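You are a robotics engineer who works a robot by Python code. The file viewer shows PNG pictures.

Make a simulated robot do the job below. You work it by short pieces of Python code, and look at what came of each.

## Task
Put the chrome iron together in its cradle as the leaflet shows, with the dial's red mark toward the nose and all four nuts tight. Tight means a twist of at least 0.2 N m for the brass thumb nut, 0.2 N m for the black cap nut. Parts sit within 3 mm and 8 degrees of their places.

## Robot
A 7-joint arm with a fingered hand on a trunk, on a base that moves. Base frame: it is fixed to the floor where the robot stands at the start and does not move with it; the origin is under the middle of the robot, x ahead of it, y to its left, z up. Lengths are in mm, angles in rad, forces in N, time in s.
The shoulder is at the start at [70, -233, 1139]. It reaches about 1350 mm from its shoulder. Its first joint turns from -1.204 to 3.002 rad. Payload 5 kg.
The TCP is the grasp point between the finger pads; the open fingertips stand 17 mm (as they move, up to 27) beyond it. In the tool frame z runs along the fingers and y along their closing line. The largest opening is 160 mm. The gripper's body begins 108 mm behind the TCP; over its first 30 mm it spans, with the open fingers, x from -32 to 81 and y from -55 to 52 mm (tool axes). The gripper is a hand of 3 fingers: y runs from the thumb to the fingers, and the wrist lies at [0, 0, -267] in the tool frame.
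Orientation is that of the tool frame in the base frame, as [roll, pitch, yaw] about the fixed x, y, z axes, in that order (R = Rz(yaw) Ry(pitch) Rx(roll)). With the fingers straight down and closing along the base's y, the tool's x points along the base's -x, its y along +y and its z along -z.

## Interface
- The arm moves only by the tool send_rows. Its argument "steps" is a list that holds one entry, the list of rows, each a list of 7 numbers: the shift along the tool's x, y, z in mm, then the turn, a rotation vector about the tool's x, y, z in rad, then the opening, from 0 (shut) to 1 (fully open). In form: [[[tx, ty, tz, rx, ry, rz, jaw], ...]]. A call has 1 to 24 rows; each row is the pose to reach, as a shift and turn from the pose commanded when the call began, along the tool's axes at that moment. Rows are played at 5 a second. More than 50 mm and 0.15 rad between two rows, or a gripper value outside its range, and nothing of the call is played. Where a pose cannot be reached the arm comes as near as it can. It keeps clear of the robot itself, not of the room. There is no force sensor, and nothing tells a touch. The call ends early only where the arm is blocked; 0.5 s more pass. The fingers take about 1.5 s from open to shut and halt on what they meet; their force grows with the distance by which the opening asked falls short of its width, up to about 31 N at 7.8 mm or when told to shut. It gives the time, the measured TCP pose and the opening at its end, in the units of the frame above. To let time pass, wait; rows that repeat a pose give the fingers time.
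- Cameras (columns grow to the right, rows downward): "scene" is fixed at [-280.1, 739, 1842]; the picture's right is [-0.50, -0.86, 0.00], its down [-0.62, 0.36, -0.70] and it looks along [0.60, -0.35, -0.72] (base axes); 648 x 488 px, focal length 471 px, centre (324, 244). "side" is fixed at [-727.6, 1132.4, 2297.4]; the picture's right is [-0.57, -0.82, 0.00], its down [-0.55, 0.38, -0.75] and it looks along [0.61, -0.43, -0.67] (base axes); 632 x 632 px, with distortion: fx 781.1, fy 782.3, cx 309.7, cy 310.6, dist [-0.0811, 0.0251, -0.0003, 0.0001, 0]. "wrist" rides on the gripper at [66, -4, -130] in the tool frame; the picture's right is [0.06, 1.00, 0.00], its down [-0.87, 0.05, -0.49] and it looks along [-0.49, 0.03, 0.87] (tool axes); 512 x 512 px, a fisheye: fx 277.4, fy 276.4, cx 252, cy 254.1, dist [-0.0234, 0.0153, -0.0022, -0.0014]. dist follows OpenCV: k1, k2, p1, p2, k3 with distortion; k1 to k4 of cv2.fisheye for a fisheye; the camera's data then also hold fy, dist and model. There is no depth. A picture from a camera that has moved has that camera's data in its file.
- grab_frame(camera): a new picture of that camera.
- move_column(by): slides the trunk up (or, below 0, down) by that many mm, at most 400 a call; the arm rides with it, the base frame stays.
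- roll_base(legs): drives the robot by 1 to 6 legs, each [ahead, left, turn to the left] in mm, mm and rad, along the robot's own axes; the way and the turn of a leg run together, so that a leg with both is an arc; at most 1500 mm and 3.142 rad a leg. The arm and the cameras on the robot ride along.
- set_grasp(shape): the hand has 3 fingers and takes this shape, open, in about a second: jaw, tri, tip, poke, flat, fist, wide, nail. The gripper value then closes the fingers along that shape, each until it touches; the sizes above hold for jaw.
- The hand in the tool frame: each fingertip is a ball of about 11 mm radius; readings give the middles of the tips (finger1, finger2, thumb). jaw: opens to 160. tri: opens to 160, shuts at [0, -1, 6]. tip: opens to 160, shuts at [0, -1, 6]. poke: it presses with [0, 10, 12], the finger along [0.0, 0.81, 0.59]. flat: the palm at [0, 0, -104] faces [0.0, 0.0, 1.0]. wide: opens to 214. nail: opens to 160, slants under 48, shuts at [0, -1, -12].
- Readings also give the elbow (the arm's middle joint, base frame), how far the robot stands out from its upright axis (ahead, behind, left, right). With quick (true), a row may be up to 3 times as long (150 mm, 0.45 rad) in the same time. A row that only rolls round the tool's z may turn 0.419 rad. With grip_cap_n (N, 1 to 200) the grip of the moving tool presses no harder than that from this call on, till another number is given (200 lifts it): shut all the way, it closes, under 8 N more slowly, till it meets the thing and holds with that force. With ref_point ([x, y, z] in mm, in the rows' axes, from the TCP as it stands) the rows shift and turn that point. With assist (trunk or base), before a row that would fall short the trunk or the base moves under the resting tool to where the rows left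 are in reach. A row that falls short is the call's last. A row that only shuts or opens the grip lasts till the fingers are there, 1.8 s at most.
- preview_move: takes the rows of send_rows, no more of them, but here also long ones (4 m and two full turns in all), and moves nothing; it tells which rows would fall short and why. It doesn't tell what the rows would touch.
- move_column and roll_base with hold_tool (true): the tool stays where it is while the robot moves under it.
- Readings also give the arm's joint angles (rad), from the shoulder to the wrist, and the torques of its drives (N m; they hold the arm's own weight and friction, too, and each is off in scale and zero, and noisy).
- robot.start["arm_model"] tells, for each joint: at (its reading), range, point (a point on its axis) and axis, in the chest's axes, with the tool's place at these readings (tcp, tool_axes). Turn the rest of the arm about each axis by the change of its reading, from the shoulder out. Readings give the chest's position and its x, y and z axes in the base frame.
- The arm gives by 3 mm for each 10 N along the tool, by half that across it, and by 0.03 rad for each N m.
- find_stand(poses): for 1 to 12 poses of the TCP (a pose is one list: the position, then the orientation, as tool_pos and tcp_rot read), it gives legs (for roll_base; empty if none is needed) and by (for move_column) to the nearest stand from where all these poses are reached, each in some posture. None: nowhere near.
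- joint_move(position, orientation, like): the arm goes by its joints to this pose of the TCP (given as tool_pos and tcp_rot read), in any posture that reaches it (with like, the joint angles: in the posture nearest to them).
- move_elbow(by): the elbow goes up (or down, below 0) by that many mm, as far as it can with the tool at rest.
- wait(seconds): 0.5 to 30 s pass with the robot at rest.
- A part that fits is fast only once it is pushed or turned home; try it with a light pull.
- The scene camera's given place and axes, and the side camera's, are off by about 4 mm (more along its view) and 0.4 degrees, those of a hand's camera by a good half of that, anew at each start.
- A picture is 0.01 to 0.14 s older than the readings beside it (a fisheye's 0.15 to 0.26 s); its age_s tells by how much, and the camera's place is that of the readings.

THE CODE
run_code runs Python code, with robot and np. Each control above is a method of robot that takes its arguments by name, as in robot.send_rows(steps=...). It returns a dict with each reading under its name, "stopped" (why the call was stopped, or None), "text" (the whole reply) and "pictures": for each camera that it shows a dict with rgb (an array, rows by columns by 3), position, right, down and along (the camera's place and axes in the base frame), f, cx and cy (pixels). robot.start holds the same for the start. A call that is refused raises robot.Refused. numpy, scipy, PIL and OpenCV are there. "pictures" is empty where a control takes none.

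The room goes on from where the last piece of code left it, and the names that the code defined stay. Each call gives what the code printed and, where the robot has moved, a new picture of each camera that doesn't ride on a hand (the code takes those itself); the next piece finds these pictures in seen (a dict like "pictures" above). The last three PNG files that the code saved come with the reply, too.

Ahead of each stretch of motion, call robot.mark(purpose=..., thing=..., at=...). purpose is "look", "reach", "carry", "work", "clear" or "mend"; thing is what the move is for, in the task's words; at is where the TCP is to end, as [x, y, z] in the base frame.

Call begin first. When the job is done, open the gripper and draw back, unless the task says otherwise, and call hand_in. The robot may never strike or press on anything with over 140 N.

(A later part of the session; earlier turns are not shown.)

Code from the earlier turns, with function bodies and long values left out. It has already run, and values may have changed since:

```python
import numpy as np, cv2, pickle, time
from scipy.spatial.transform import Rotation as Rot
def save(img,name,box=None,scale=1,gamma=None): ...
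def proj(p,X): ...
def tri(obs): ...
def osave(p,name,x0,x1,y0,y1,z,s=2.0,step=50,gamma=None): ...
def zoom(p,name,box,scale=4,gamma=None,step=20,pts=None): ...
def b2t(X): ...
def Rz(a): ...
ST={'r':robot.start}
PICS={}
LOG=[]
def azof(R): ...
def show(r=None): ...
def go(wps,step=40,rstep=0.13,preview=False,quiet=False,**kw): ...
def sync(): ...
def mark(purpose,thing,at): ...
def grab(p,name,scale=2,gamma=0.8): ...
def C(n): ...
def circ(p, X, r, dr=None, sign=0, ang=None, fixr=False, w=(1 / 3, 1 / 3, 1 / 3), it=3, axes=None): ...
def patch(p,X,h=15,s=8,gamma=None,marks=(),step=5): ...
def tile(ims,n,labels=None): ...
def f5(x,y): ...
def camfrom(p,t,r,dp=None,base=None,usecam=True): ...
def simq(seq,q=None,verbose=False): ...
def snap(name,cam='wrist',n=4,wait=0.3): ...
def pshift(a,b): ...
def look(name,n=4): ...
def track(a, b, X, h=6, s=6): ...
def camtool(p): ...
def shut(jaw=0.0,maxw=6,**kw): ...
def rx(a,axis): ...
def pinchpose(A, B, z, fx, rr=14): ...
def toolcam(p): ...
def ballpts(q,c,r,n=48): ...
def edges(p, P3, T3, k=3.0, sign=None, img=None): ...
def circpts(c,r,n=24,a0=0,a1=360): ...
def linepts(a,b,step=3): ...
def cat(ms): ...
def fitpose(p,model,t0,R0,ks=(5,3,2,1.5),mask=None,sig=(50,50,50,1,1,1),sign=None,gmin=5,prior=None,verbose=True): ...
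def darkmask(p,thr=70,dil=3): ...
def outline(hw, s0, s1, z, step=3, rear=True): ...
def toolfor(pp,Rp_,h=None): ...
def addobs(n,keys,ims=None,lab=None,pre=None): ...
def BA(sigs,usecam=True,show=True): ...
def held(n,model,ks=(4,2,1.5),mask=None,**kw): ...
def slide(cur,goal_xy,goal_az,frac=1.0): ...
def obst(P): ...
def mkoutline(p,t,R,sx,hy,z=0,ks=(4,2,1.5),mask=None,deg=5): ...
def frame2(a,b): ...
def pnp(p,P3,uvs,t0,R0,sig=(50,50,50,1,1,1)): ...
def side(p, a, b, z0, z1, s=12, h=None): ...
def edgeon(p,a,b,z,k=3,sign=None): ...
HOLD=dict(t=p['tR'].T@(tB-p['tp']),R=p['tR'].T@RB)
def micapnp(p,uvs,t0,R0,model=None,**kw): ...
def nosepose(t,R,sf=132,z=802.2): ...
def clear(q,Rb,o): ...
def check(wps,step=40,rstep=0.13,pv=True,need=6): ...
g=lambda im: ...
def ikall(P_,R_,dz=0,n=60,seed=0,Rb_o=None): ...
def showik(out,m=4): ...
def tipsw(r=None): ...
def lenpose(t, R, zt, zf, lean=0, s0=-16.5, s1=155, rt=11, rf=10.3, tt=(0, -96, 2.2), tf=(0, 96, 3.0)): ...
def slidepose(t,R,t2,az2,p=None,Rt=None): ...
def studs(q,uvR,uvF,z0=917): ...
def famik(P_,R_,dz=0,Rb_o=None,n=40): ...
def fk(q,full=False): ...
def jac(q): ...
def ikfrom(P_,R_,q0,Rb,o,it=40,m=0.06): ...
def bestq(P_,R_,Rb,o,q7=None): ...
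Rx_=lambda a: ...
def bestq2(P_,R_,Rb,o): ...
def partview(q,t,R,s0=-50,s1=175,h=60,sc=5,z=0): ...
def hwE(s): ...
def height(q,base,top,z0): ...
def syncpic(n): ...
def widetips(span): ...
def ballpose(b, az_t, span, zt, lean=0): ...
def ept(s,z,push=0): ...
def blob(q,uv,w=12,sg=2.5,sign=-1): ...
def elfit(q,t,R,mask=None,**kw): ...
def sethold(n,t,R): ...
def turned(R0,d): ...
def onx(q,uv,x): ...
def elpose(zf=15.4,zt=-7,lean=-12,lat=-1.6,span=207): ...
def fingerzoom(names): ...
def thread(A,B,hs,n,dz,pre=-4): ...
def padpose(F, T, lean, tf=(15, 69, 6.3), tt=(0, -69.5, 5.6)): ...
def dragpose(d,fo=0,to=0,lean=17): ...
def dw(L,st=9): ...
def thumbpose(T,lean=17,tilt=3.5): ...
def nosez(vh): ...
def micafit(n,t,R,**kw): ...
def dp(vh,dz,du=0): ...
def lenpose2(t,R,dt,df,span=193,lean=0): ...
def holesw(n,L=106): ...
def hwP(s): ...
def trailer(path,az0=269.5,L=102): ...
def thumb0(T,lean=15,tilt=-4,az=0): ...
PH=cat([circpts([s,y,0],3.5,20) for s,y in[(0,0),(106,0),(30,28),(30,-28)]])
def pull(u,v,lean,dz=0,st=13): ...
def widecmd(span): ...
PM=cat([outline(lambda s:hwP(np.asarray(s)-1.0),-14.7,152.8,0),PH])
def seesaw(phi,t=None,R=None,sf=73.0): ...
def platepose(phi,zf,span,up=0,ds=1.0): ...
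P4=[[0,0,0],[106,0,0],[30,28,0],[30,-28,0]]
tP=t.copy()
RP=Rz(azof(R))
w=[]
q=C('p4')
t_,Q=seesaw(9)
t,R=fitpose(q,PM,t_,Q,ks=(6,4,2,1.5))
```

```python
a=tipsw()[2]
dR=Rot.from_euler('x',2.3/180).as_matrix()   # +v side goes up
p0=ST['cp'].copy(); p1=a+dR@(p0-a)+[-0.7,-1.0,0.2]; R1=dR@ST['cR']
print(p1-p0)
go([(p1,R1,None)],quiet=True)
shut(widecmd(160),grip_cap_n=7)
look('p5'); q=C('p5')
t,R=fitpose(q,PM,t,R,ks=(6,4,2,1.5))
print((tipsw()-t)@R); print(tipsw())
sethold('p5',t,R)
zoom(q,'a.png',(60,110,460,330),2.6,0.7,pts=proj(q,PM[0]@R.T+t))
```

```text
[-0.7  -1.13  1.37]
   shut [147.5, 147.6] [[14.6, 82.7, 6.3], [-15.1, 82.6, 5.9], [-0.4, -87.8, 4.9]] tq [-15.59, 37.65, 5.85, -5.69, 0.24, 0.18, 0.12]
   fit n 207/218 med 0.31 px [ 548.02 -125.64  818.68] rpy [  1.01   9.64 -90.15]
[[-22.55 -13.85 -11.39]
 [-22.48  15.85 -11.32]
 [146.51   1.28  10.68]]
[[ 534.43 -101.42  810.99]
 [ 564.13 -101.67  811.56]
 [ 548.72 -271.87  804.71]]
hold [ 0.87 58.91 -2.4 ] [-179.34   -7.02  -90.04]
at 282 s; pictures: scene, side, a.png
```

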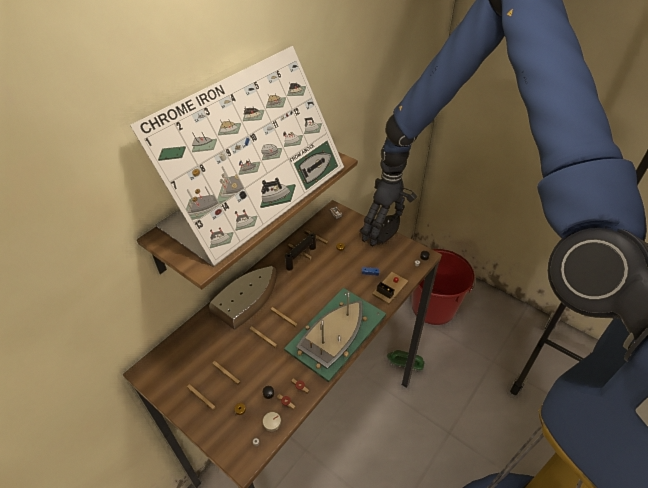

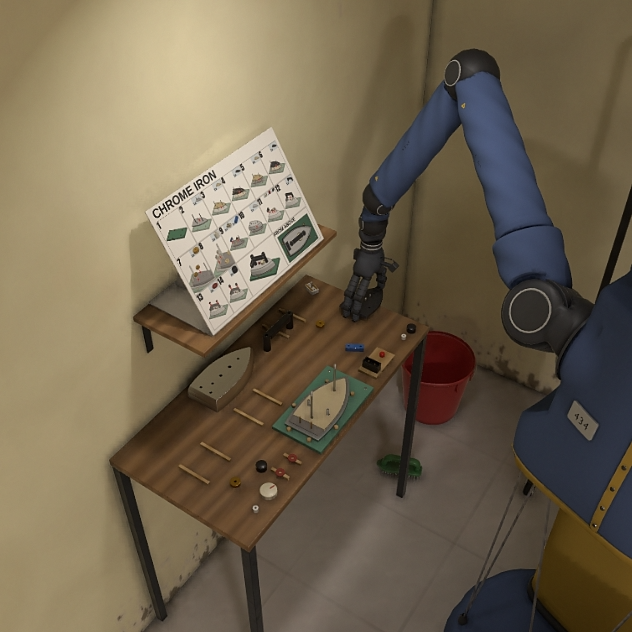

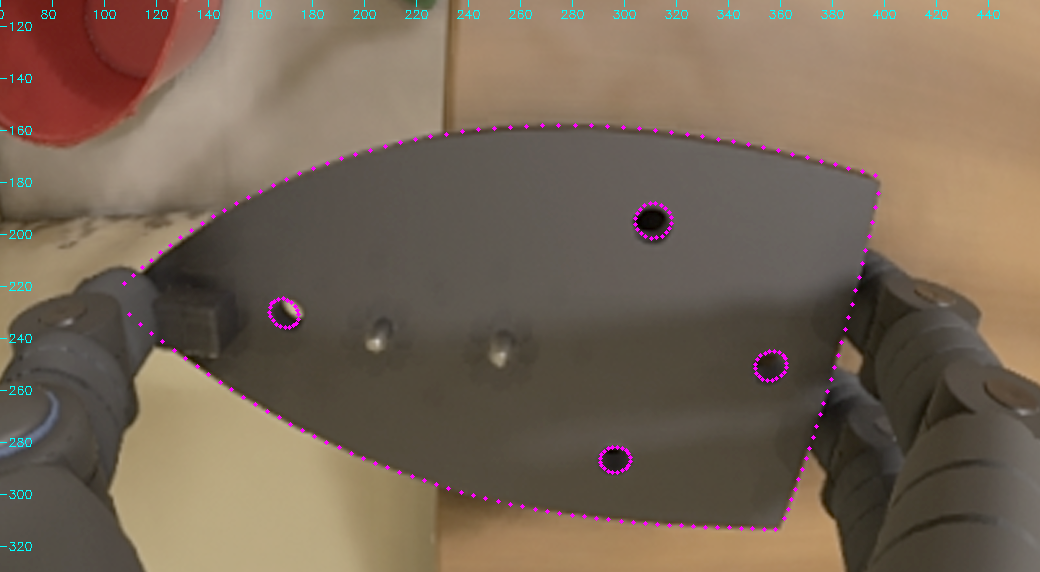

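```python
mark('carry','pressure plate',[428,225,860])
p0=ST['cp'].copy()
go([(p0+[0,0,3],None,None,1.0),(p0+[0,1,8],None,None,1.7)])
look('p6'); qq=toolcam(PICS['p6'])
t1,R1=fitpose(qq,PM,HOLD['t'],HOLD['R'],ks=(6,4,2,1.5))
print('was',HOLD['t'],Rot.from_matrix(HOLD['R']).as_euler('xyz',degrees=True)); print((np.array(ST['r']['fingertips'])-t1)@R1)
print('world',PICS['p6']['tp']+PICS['p6']['tR']@t1,Rot.from_matrix(PICS['p6']['tR']@R1).as_euler('xyz',degrees=True))
zoom(qq,'a.png',(60,110,460,330),2.6,0.7,pts=proj(qq,PM[0]@R1.T+t1))
```

```text
t 283.5 p [ 547.49 -181.57  820.  ] az 179.75 z [0.006, 0.046, -0.999] open 147.9 stop None
   q [0.639, 2.271, -1.943, 1.868, -0.309, 0.288, 0.88] elb [ 315. -196. 1560.] chest z 1297.3 tq [-15.8, 39.99, 7.36, -6.89, 0.26, 0.15, 0.16]
   meas-cmd [-0.24  0.82 -2.88] [-0.17 -0.35 -0.09]
   fit n 144/218 med 0.46 px [ 1.65 58.2   2.  ] rpy [-177.41   -6.99  -90.64]
was [ 0.87 58.91 -2.4 ] [-179.34   -7.02  -90.04]
[[-23.94 -12.99  -6.69]
 [-23.56  16.69  -7.58]
 [144.89   0.88  14.7 ]]
world [ 546.25 -123.38  820.82] [  2.91   9.77 -89.62]
at 284 s; pictures: scene, side, a.png
```

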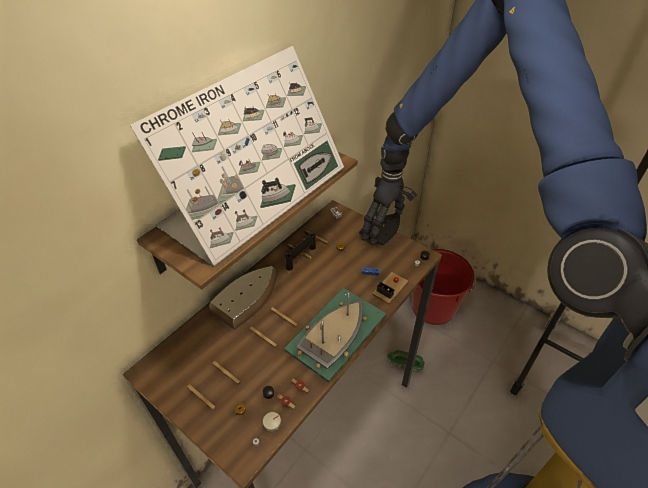

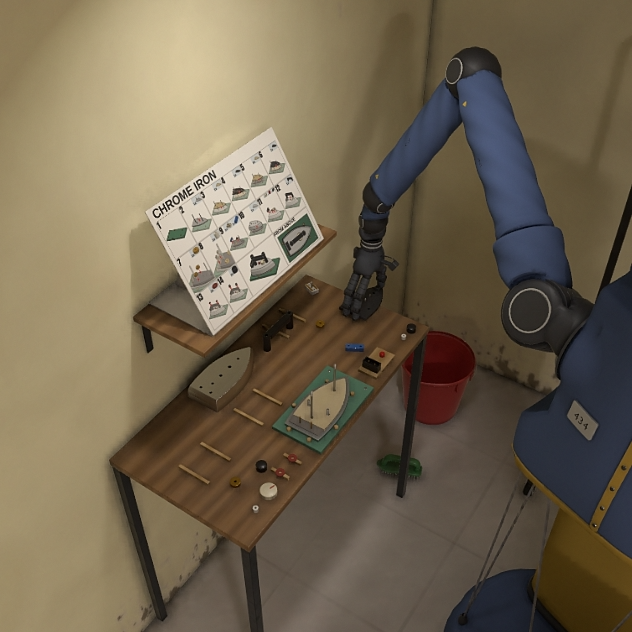

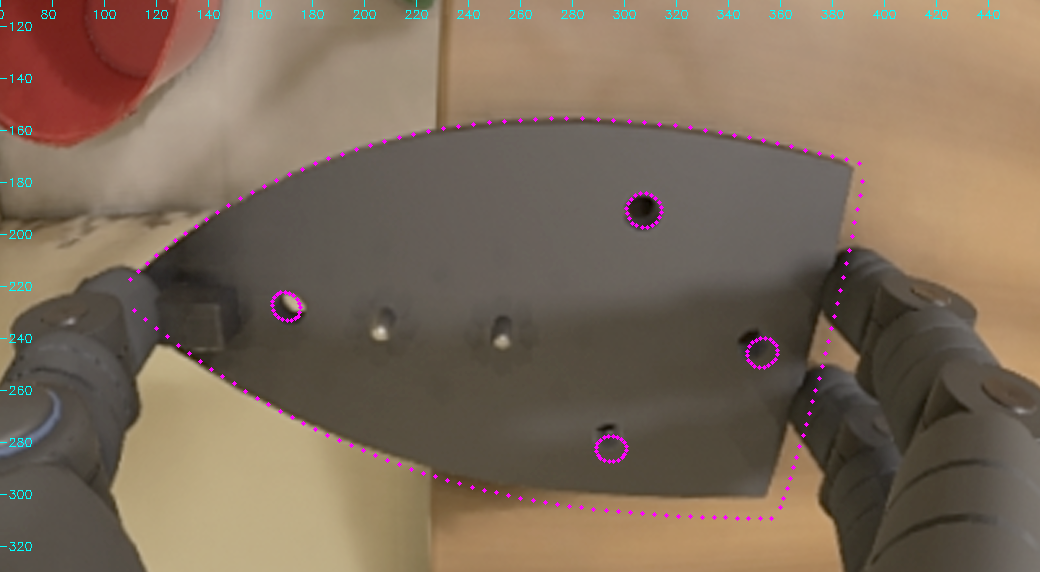

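```python
q=C('p6')
t,R=pnp(q,P4,[(349,242),(171,227.5),(293.5,277),(307,190.5)],t,R)
t,R=fitpose(q,PM,t,R,ks=(3,2,1.5))
print((tipsw()-t)@R); print(tipsw()); print(ST['r']['fingertips'])
zoom(q,'a.png',(60,110,460,330),2.6,0.7,pts=proj(q,PM[0]@R.T+t))
for r in LOG[-12:]: print(round(r['clock'],1),r['joint torques'],r['opening'],b2t(r['tool_pos']))
s=np.arange(-14.7,152.8,0.1); print('area',(2*hwP(s)).sum()*.1)
```

```text
fit n 204/218 med 0.31 px [ 547.34 -121.98  813.12] rpy [  1.05   4.91 -90.51]
[[-23.53 -14.05   2.78]
 [-23.57  15.65   2.78]
 [146.34   1.52  10.18]]
[[ 533.44  -98.62  817.65]
 [ 563.14  -98.9   818.19]
 [ 547.36 -268.66  810.76]]
[[14.6, 82.7, 6.3], [-15.1, 82.6, 5.9], [-0.2, -87.4, 5.0]]
273.2 [-4.74, 49.65, -3.01, -7.13, 0.15, -0.09, 0.12] 160.7 [ 551.48 -180.98  840.8 ]
273.9 [-4.26, 49.08, -3.29, -7.1, 0.08, 0.02, 0.09] 161.3 [ 548.79 -179.61  845.  ]
276.6 [-14.05, 39.39, 5.83, -6.65, 0.04, -0.02, 0.09] 157.0 [ 548.99 -180.76  834.  ]
277.1 [-14.14, 40.45, 6.2, -6.51, -0.1, -0.05, 0.24] 157.0 [ 548.93 -180.63  834.  ]
278.9 [-14.88, 37.65, 5.92, -6.4, 0.37, 0.01, 0.17] 157.8 [ 550.33 -183.1   812.5 ]
279.4 [-14.32, 37.97, 6.19, -5.98, 0.25, 0.06, 0.16] 157.9 [ 550.37 -183.01  812.5 ]
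280.0 [-15.39, 37.85, 5.73, -5.76, 0.03, -0.02, 0.14] 156.1 [ 548.95 -184.18  813.5 ]
281.0 [-15.68, 38.28, 6.12, -5.73, 0.24, 0.27, 0.21] 147.5 [ 548.71 -184.51  813.4 ]
281.5 [-15.59, 37.65, 5.85, -5.69, 0.24, 0.18, 0.12] 147.6 [ 548.65 -184.38  813.6 ]
282.0 [-15.27, 37.05, 5.79, -5.33, 0.23, 0.1, 0.22] 147.6 [ 548.65 -184.38  813.6 ]
283.5 [-15.8, 39.99, 7.36, -6.89, 0.26, 0.15, 0.16] 147.9 [ 547.49 -181.57  820.  ]
284.0 [-14.95, 39.9, 7.05, -7.47, 0.3, -0.01, 0.2] 147.9 [ 547.58 -181.61  820.  ]
area 11659.643510795759
at 284 s; pictures: a.png
```

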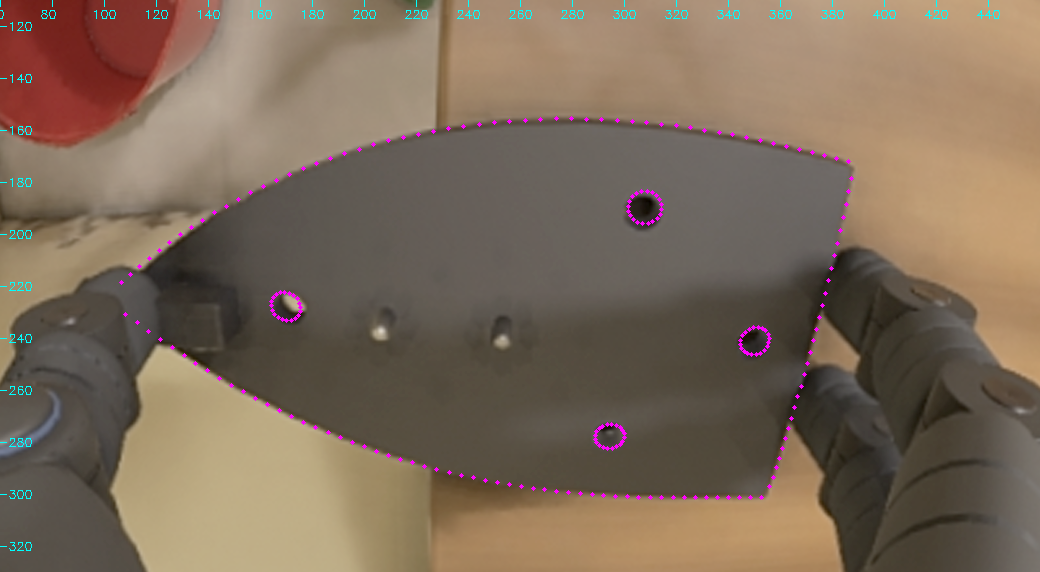

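```python
mark('mend','pressure plate',[548,-183,811])
a0=tipsw()[2].copy(); F=np.array([a0[0],-195,799.]); off=np.array([0.7,-0.8,-1.0])
def thumbpose(a,zf,span,az):
    tt,tf=widetips(span); L=np.linalg.norm(tf-tt); hz=np.sqrt(L*L-(zf-a[2])**2); d=np.array([np.cos(np.radians(az)),np.sin(np.radians(az)),0]); b=a-d*hz; b[2]=zf
    return ballpose(b,az,span,a[2])
w=[]
for dphi,zf in((0,818),(3,816),(6,813.5),(8.4,812)):
    a=F+Rot.from_euler('x',dphi,degrees=True).as_matrix()@(a0-F)+[-0.6,-0.5,0]
    p_,R_=thumbpose(a,zf,178,269.6); w.append((p_-off,R_,widecmd(178),3.5)); print(a,p_,Rot.from_matrix(R_).as_euler('xyz',degrees=True))
print(ST['cp'])
w[0]=(ST['cp']+[0,0.8,0],None,widecmd(178))
go(w[:1],quiet=True,grip_cap_n=200); go(w[1:])
look('p7'); q=C('p7')
tP[:2]=[548,-122]; t_,Q=seesaw(13.3)
t,R=fitpose(q,PM,t_+[0,0,1],Q,ks=(6,4,2,1.5))
print((tipsw()-t)@R); print(tipsw())
zoom(q,'a.png',(60,110,460,350),2.6,0.7,pts=proj(q,PM[0]@R.T+t))
```

```text
[ 546.76 -269.16  810.76] [ 547.38 -179.96  819.57] [177.53   0.   179.6 ]
[ 546.76 -269.68  806.89] [ 547.38 -180.58  816.64] [176.93  -0.   179.6 ]
[ 546.76 -269.99  803.  ] [ 547.38 -180.97  813.45] [176.48   0.   179.6 ]
[ 546.76 -270.09  799.87] [ 547.38 -181.17  811.14] [175.95   0.   179.6 ]
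[ 547.73 -182.39  822.88]
t 286.0 p [ 547.45 -181.13  811.5 ] az 179.75 z [0.001, 0.068, -0.998] open 157.2 stop None
   q [0.658, 2.26, -1.965, 1.854, -0.29, 0.298, 0.874] elb [ 314. -200. 1550.] chest z 1297.3 tq [-14.17, 37.48, 7.12, -3.95, 0.62, 0.65, 0.14]
   meas-cmd [ 0.77 -0.76 -0.64] [-0.17 -0.06  0.15]
   fit n 205/218 med 0.30 px [ 546.83 -126.88  824.23] rpy [  0.18  13.59 -89.82]
[[-28.1  -13.79 -20.48]
 [-28.49  15.41 -20.02]
 [146.91  -0.61  11.44]]
[[ 533.    -94.78  810.89]
 [ 562.2   -94.44  811.51]
 [ 546.65 -272.36  800.82]]
at 287 s; pictures: scene, side, a.png
```

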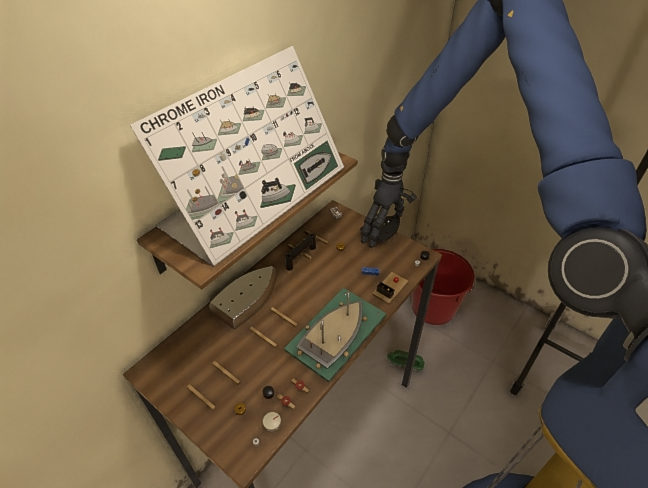

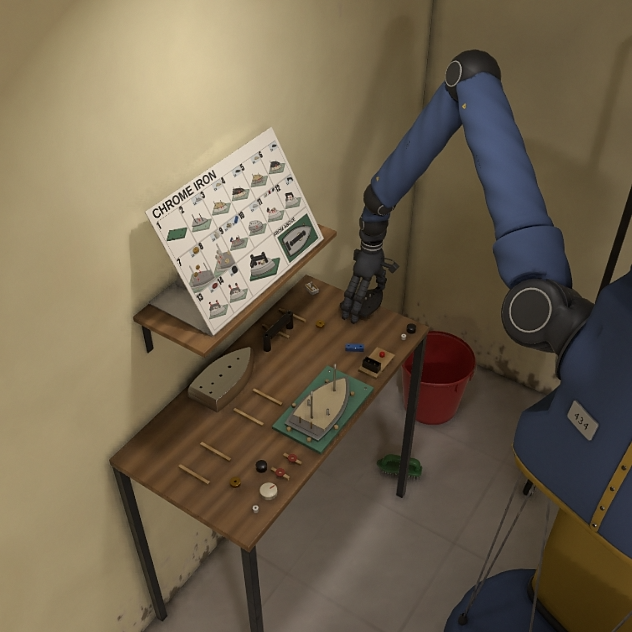

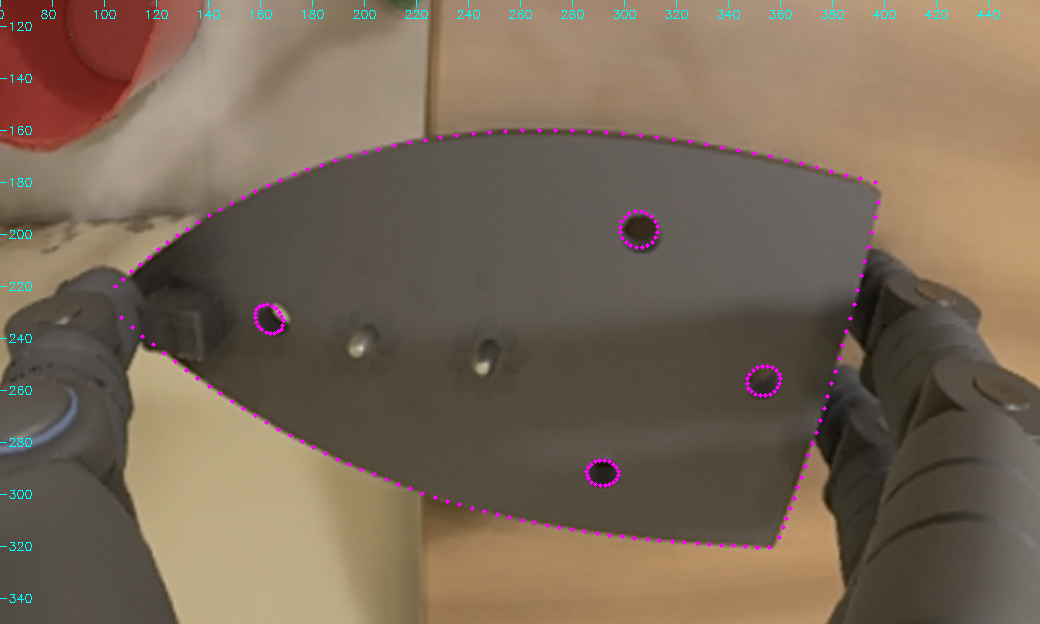

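```python
go([(ST['cp']+[0,-0.7,0.5],None,widecmd(170))],quiet=True,grip_cap_n=26)
shut(widecmd(155),maxw=1,grip_cap_n=26)
look('p8'); q=C('p8')
t,R=fitpose(q,PM,t,R,ks=(6,4,2,1.5))
print((tipsw()-t)@R); print(tipsw())
sethold('p8',t,R)
zoom(q,'a.png',(60,110,460,350),2.6,0.7,pts=proj(q,PM[0]@R.T+t))
```

```text
shut [150.8, 150.5] [[14.4, 80.8, 7.8], [-14.7, 80.7, 7.6], [0.0, -87.9, 5.9]] tq [-13.96, 35.76, 8.54, -4.33, 1.3, 0.83, 0.15]
   fit n 201/218 med 0.33 px [ 547.94 -125.24  823.32] rpy [  0.98  13.76 -90.39]
[[-20.17 -14.86 -19.53]
 [-20.18  14.24 -19.8 ]
 [145.75   0.46  10.57]]
[[ 533.59 -100.84  808.9 ]
 [ 562.69 -101.09  809.13]
 [ 547.25 -269.32  798.91]]
hold [-0.08 57.54 -8.28] [-179.07   -9.72  -89.86]
at 289 s; pictures: scene, side, a.png
```

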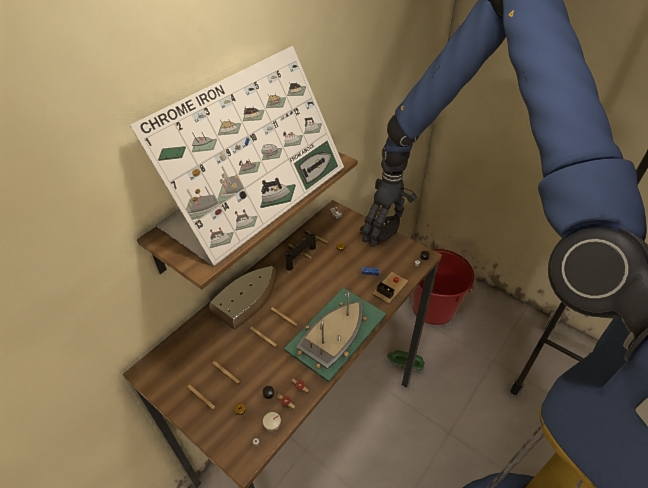

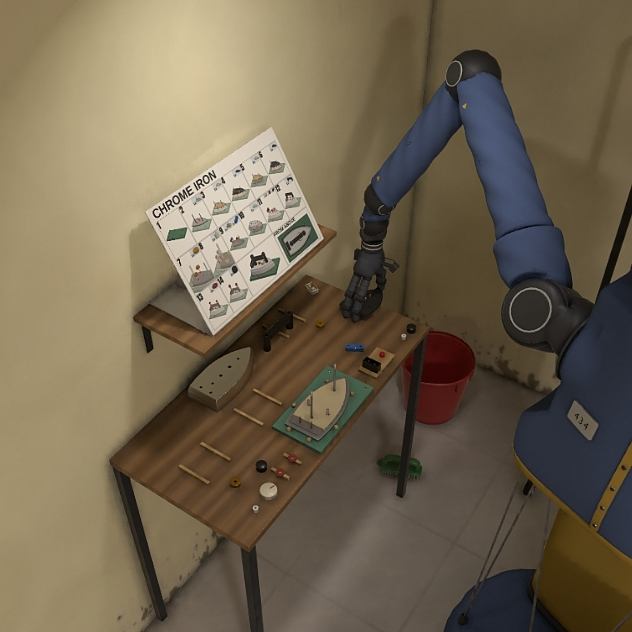

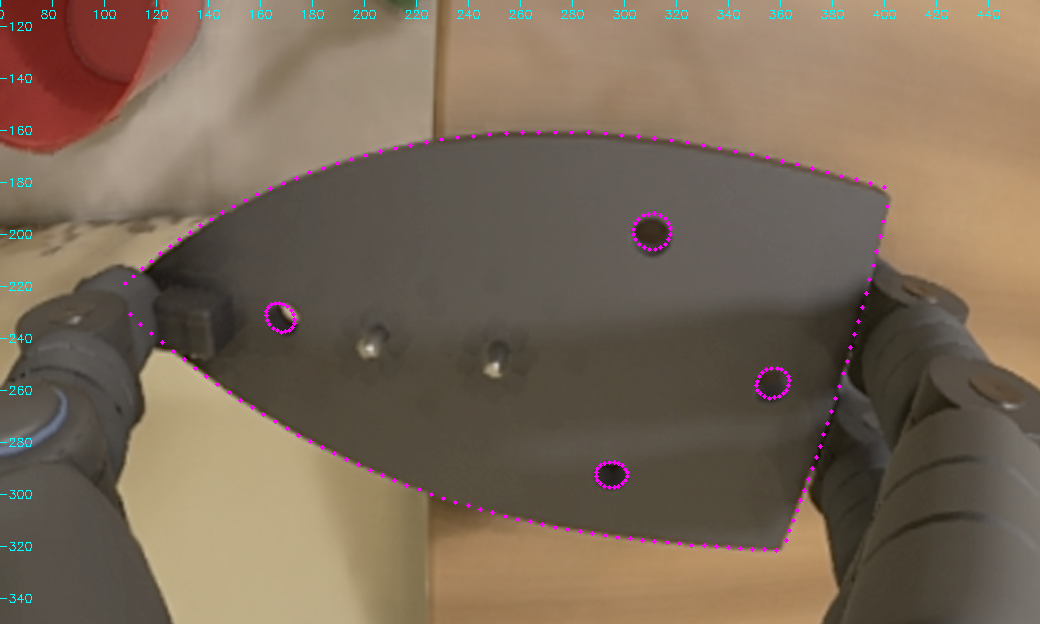

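```python
mark('carry','pressure plate',[428,225,860])
p0=ST['cp'].copy()
go([(p0+[0,0,4.5],None,None,1.5),(p0+[0,1,10.5],None,None,2)])
def platechk(n,ks=(8,5,3,2,1.5),pic=True):
    qq=toolcam(PICS[n])
    t1,R1=fitpose(qq,PM,HOLD['t'],HOLD['R'],ks=ks); HOLD.update(t=t1,R=R1)
    print((np.array(PICS[n]['tips'])-t1)@R1, PICS[n]['tips'])
    print('world',PICS[n]['tp']+PICS[n]['tR']@t1,Rot.from_matrix(PICS[n]['tR']@R1).as_euler('xyz',degrees=True))
    if pic: zoom(qq,'a.png',(60,110,460,350),2.6,0.7,pts=proj(qq,PM[0]@R1.T+t1))
look('p9'); platechk('p9')
```

```text
t 290.9 p [ 547.   -181.17  822.  ] az 179.75 z [0.003, 0.072, -0.997] open 123.3 stop None
   q [0.649, 2.278, -1.953, 1.862, -0.293, 0.312, 0.876] elb [ 311. -198. 1560.] chest z 1297.8 tq [-15.52, 37.98, 6.06, -7.06, 0.27, 0.09, 0.14]
   meas-cmd [ 0.32 -1.1  -1.14] [ 0.05 -0.17  0.15]
   fit n 47/218 med 0.31 px [-7.25 66.16  2.97] rpy [-170.55   -3.9   -85.2 ]
[[ -8.   -23.83  -1.09]
 [-10.86   6.16  -4.14]
 [144.32   6.48   6.94]] [[15.3, 76.4, 7.4], [-14.9, 76.6, 5.3], [-0.4, -78.3, 4.9]]
world [ 554.69 -115.16  823.58] [  9.16   7.99 -95.08]
at 292 s; pictures: scene, side, a.png
```

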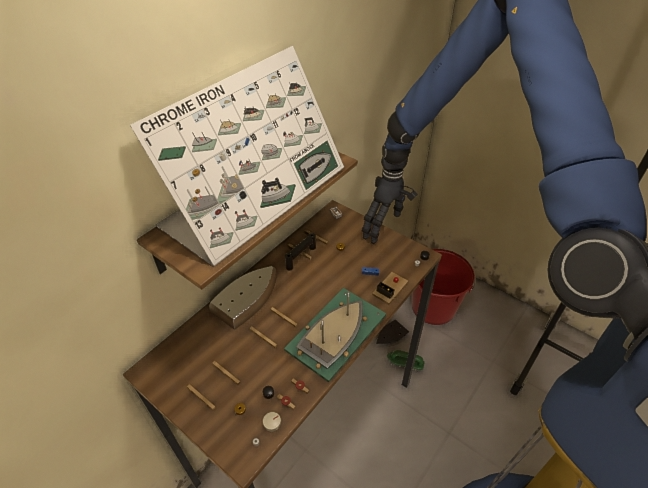

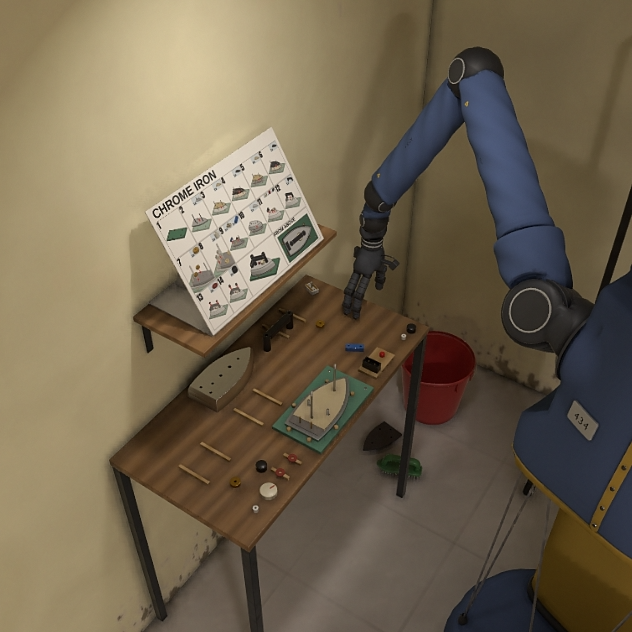

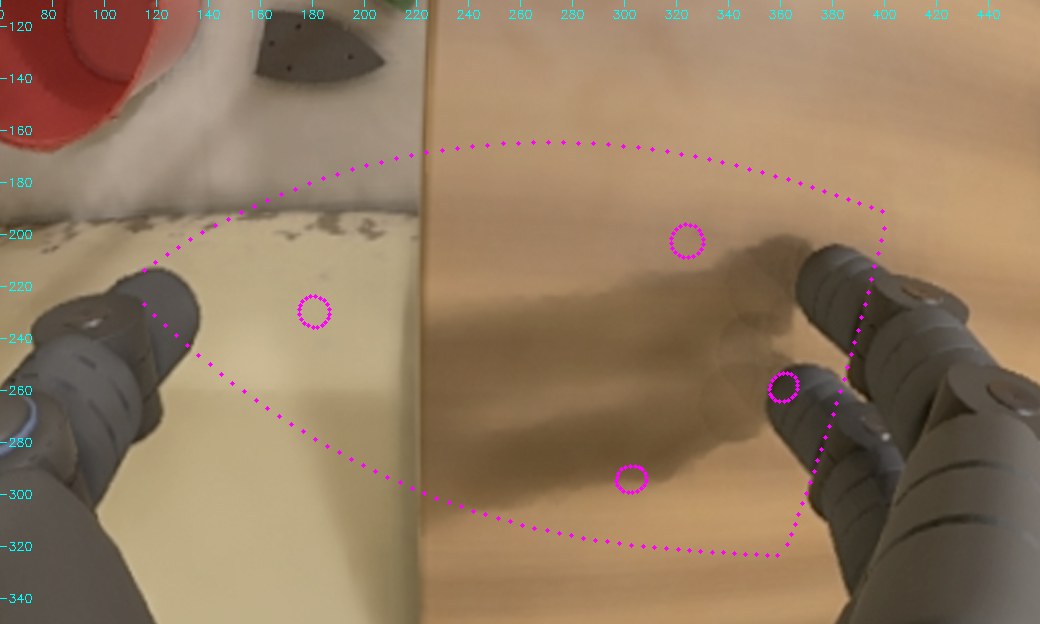

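```python
look('f0',n=6); snap('fs0','scene',n=6); snap('fd0','side',n=6)
q=C('f0')
grab(q,'a.png',2,0.8)
zoom(q,'b.png',(140,85,230,160),11,0.6,step=10)
im=[zoom(PICS['fs0'],None,(360,300,440,380),7,0.6,step=10),zoom(PICS['fd0'],None,(350,405,430,485),7,0.6,step=10)]
save(tile(im,2),'c.png')
print(robot.start.keys())
print({k:v for k,v in ST['r'].items() if k not in('pictures','text')})
```

```text
dict_keys(['stopped', 'text', 'clock', 'tool_pos', 'tcp_rot', 'opening', 'shape', 'fingertips', 'joint angles', 'joint torques', 'elbow', 'trunk travel left (down, up)', 'robot x, y, heading', 'stands out', 'chest position', 'chest axes', 'pictures', 'arm_model'])
{'stopped': None, 'clock': 292.1, 'tool_pos': [575.8, 28.8, 821.7], 'tcp_rot': [3.07, 0.001, -2.776], 'opening': 132.0, 'shape': 'wide', 'fingertips': [[15.3, 76.4, 7.4], [-14.9, 76.6, 5.3], [-0.4, -78.3, 4.9]], 'joint angles': [0.649, 2.276, -1.953, 1.861, -0.293, 0.312, 0.876], 'joint torques': [-15.48, 38.42, 6.86, -6.7, 0.33, 0.06, 0.16], 'elbow': [361.8, -72.4, 1560.0], 'trunk travel left (down, up)': [-687.0, 253.0], 'robot x, y, heading': [-321.0, 61.5, 1.581], 'stands out': [280.0, 280.0, 280.0, 959.0], 'chest position': [-311.4, 62.1, 1297.8], 'chest axes': [[-0.0117, 0.9999, 0.0007], [-0.9999, -0.0117, 0.0066], [0.0066, -0.0006, 1.0]]}
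at 292 s; pictures: scene, side, a.png, b.png, c.png
```

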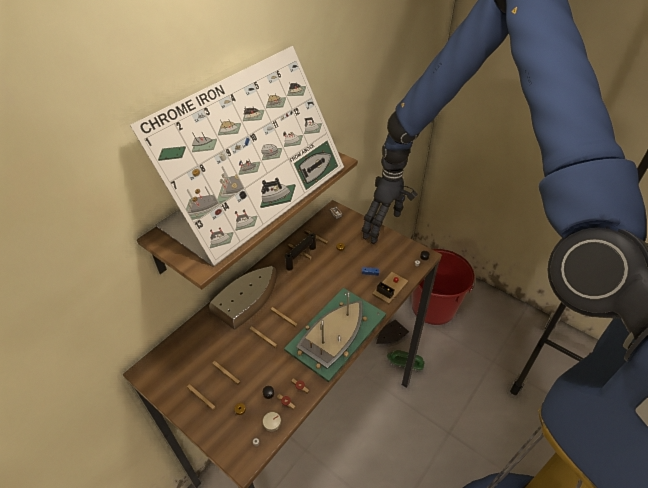

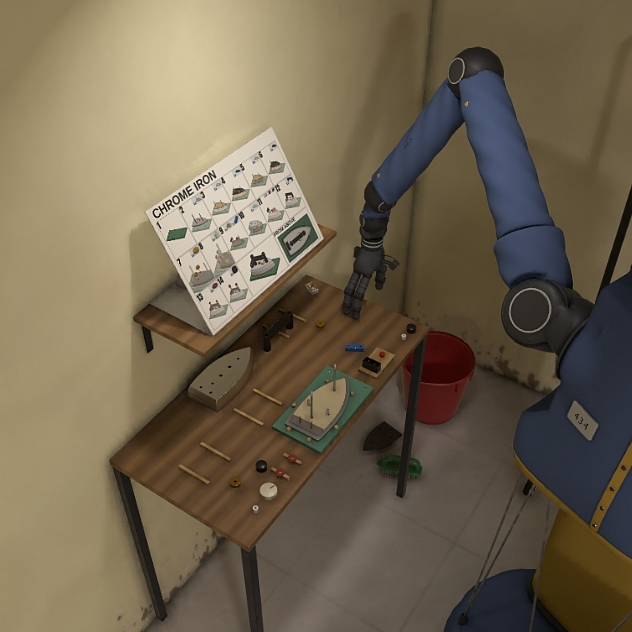

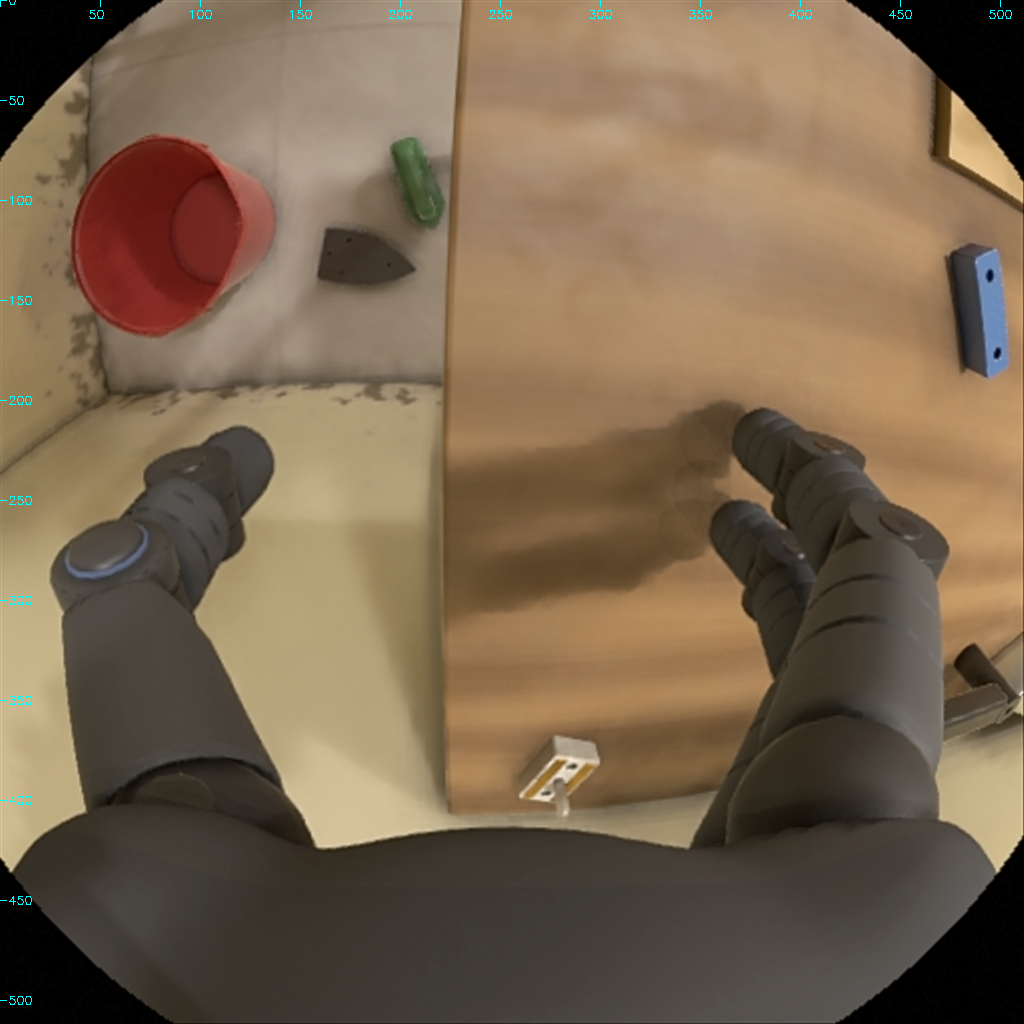

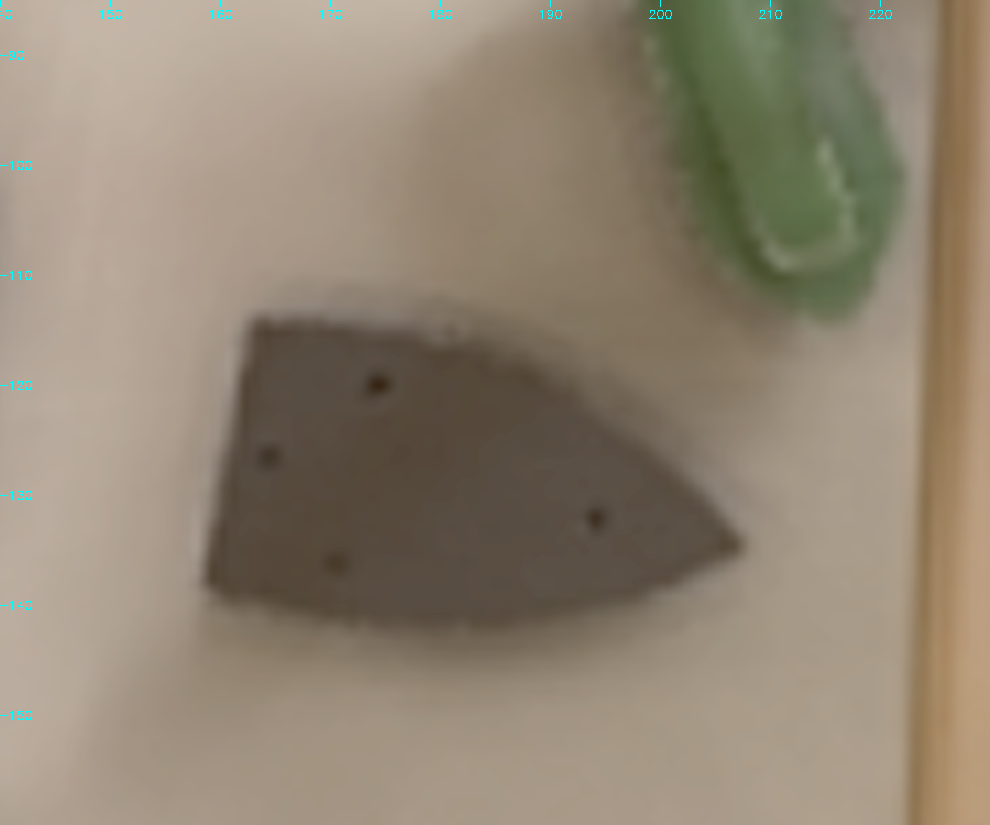

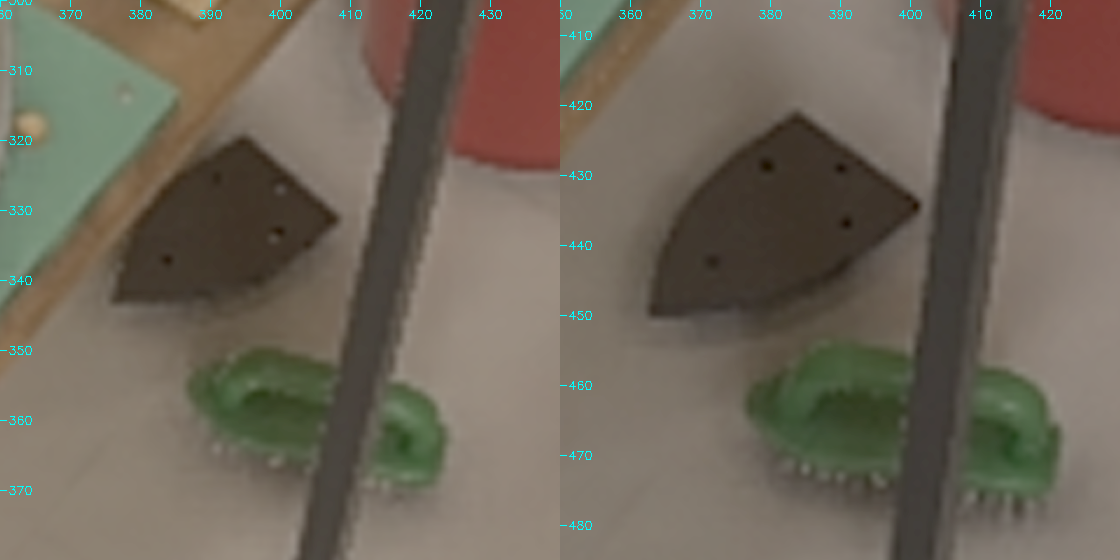

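```python
fs,fd=PICS['fs0'],PICS['fd0']
ob={'rear':[(164.4,126.4),(400,326.8),(390,429)],'front':[(194.1,132),(383.8,337),(371.8,442.3)],'hA':[(174.3,119.8),(399.6,333.3),(390.8,436.8)],'hB':[(170.5,136.1),(390.8,325.3),(379.3,428.5)],'nose':[(207.7,134.5),(375.8,343),(362.8,450)],'cA':[(162.5,114),(408.5,331.3),(401.5,434.3)],'cB':[(158.5,138.5),(394.8,319.5),(383.8,421)]}
for k,v in ob.items(): print(k,*tri([(q,v[0]),(fs,v[1]),(fd,v[2])]))
Rf=Rz(85)@Rot.from_euler('x',180,degrees=True).as_matrix()
t,R=pnp(q,[[0,0,-6.2],[106,0,-6.2],[30,28,-6.2],[30,-28,-6.2]],[ob['rear'][0],ob['front'][0],ob['hB'][0],ob['hA'][0]],np.array([520,-420,8.]),Rf,sig=(100,100,5,.05,.05,1)); print(t,Rot.from_matrix(R).as_euler('xyz',degrees=True))
osave(q,'a.png',150,800,-950,-150,0,1.3,50,0.7)
osave(fd,'b.png',-400,800,-950,300,0,0.85,100,0.7)
am=robot.start['arm_model']; print(am)
```

```text
rear [ 524.53 -413.12   10.63] [[0.01, -1.3], [-1.44, -2.65], [0.92, 2.56]]
front [ 545.98 -309.92   25.92] [[-0.02, -1.35], [-1.12, -2.44], [0.47, 2.29]]
hA [ 503.35 -378.09   16.08] [[-0.01, -1.2], [-1.09, -2.46], [0.55, 2.4]]
hB [ 559.68 -391.35   13.44] [[0.06, -1.13], [-1.09, -2.39], [0.66, 2.3]]
nose [ 556.74 -264.68   20.9 ] [[0.2, -0.9], [-0.82, -2.41], [0.55, 2.33]]
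cA [ 481.18 -422.56    0.53] [[-0.1, -1.23], [-1.16, -2.36], [0.54, 2.34]]
cB [ 565.57 -434.98    8.43] [[-0.04, -1.43], [-1.17, -2.63], [0.5, 2.52]]
[ 528.8  -413.85    7.68] [179.83  -0.34  77.38]
{'at': [-0.34854, 2.56197, 0.17994, 1.5516, -1.18682, 0.9074, 0.45221], 'range': [[-1.15192, 2.96706], [-0.40143, 2.56563], [-2.56563, 2.56563], [0.03491, 2.51327], [-1.46608, 1.46608], [-2.00713, 2.00713], [-3.00197, 3.00197]], 'point': [[66.0, -139.8, 1.4], [66.0, -227.8, 1.9], [113.7, -319.4, 135.0], [261.1, -527.7, 436.4], [680.1, -489.7, 370.5], [712.9, -556.9, 313.3], [713.3, -557.4, 258.3]], 'axis': [[0.0, -1.0, 0.0048], [-0.9411, 0.0016, 0.3382], [0.283, -0.544, 0.7899], [0.0138, 0.8258, 0.5637], [0.2645, -0.5467, 0.7944], [0.8993, 0.4374, 0.0017], [0.0062, -0.0089, -0.9999]], 'slides': [False, False, False, False, False, False, False], 'tcp': [714.6, -559.3, 46.6], 'tool_axes': [[-1.0, -0.0005, -0.0062], [-0.0005, 1.0, -0.0089], [0.0062, -0.0089, -0.9999]]}
at 292 s; pictures: a.png, b.png
```

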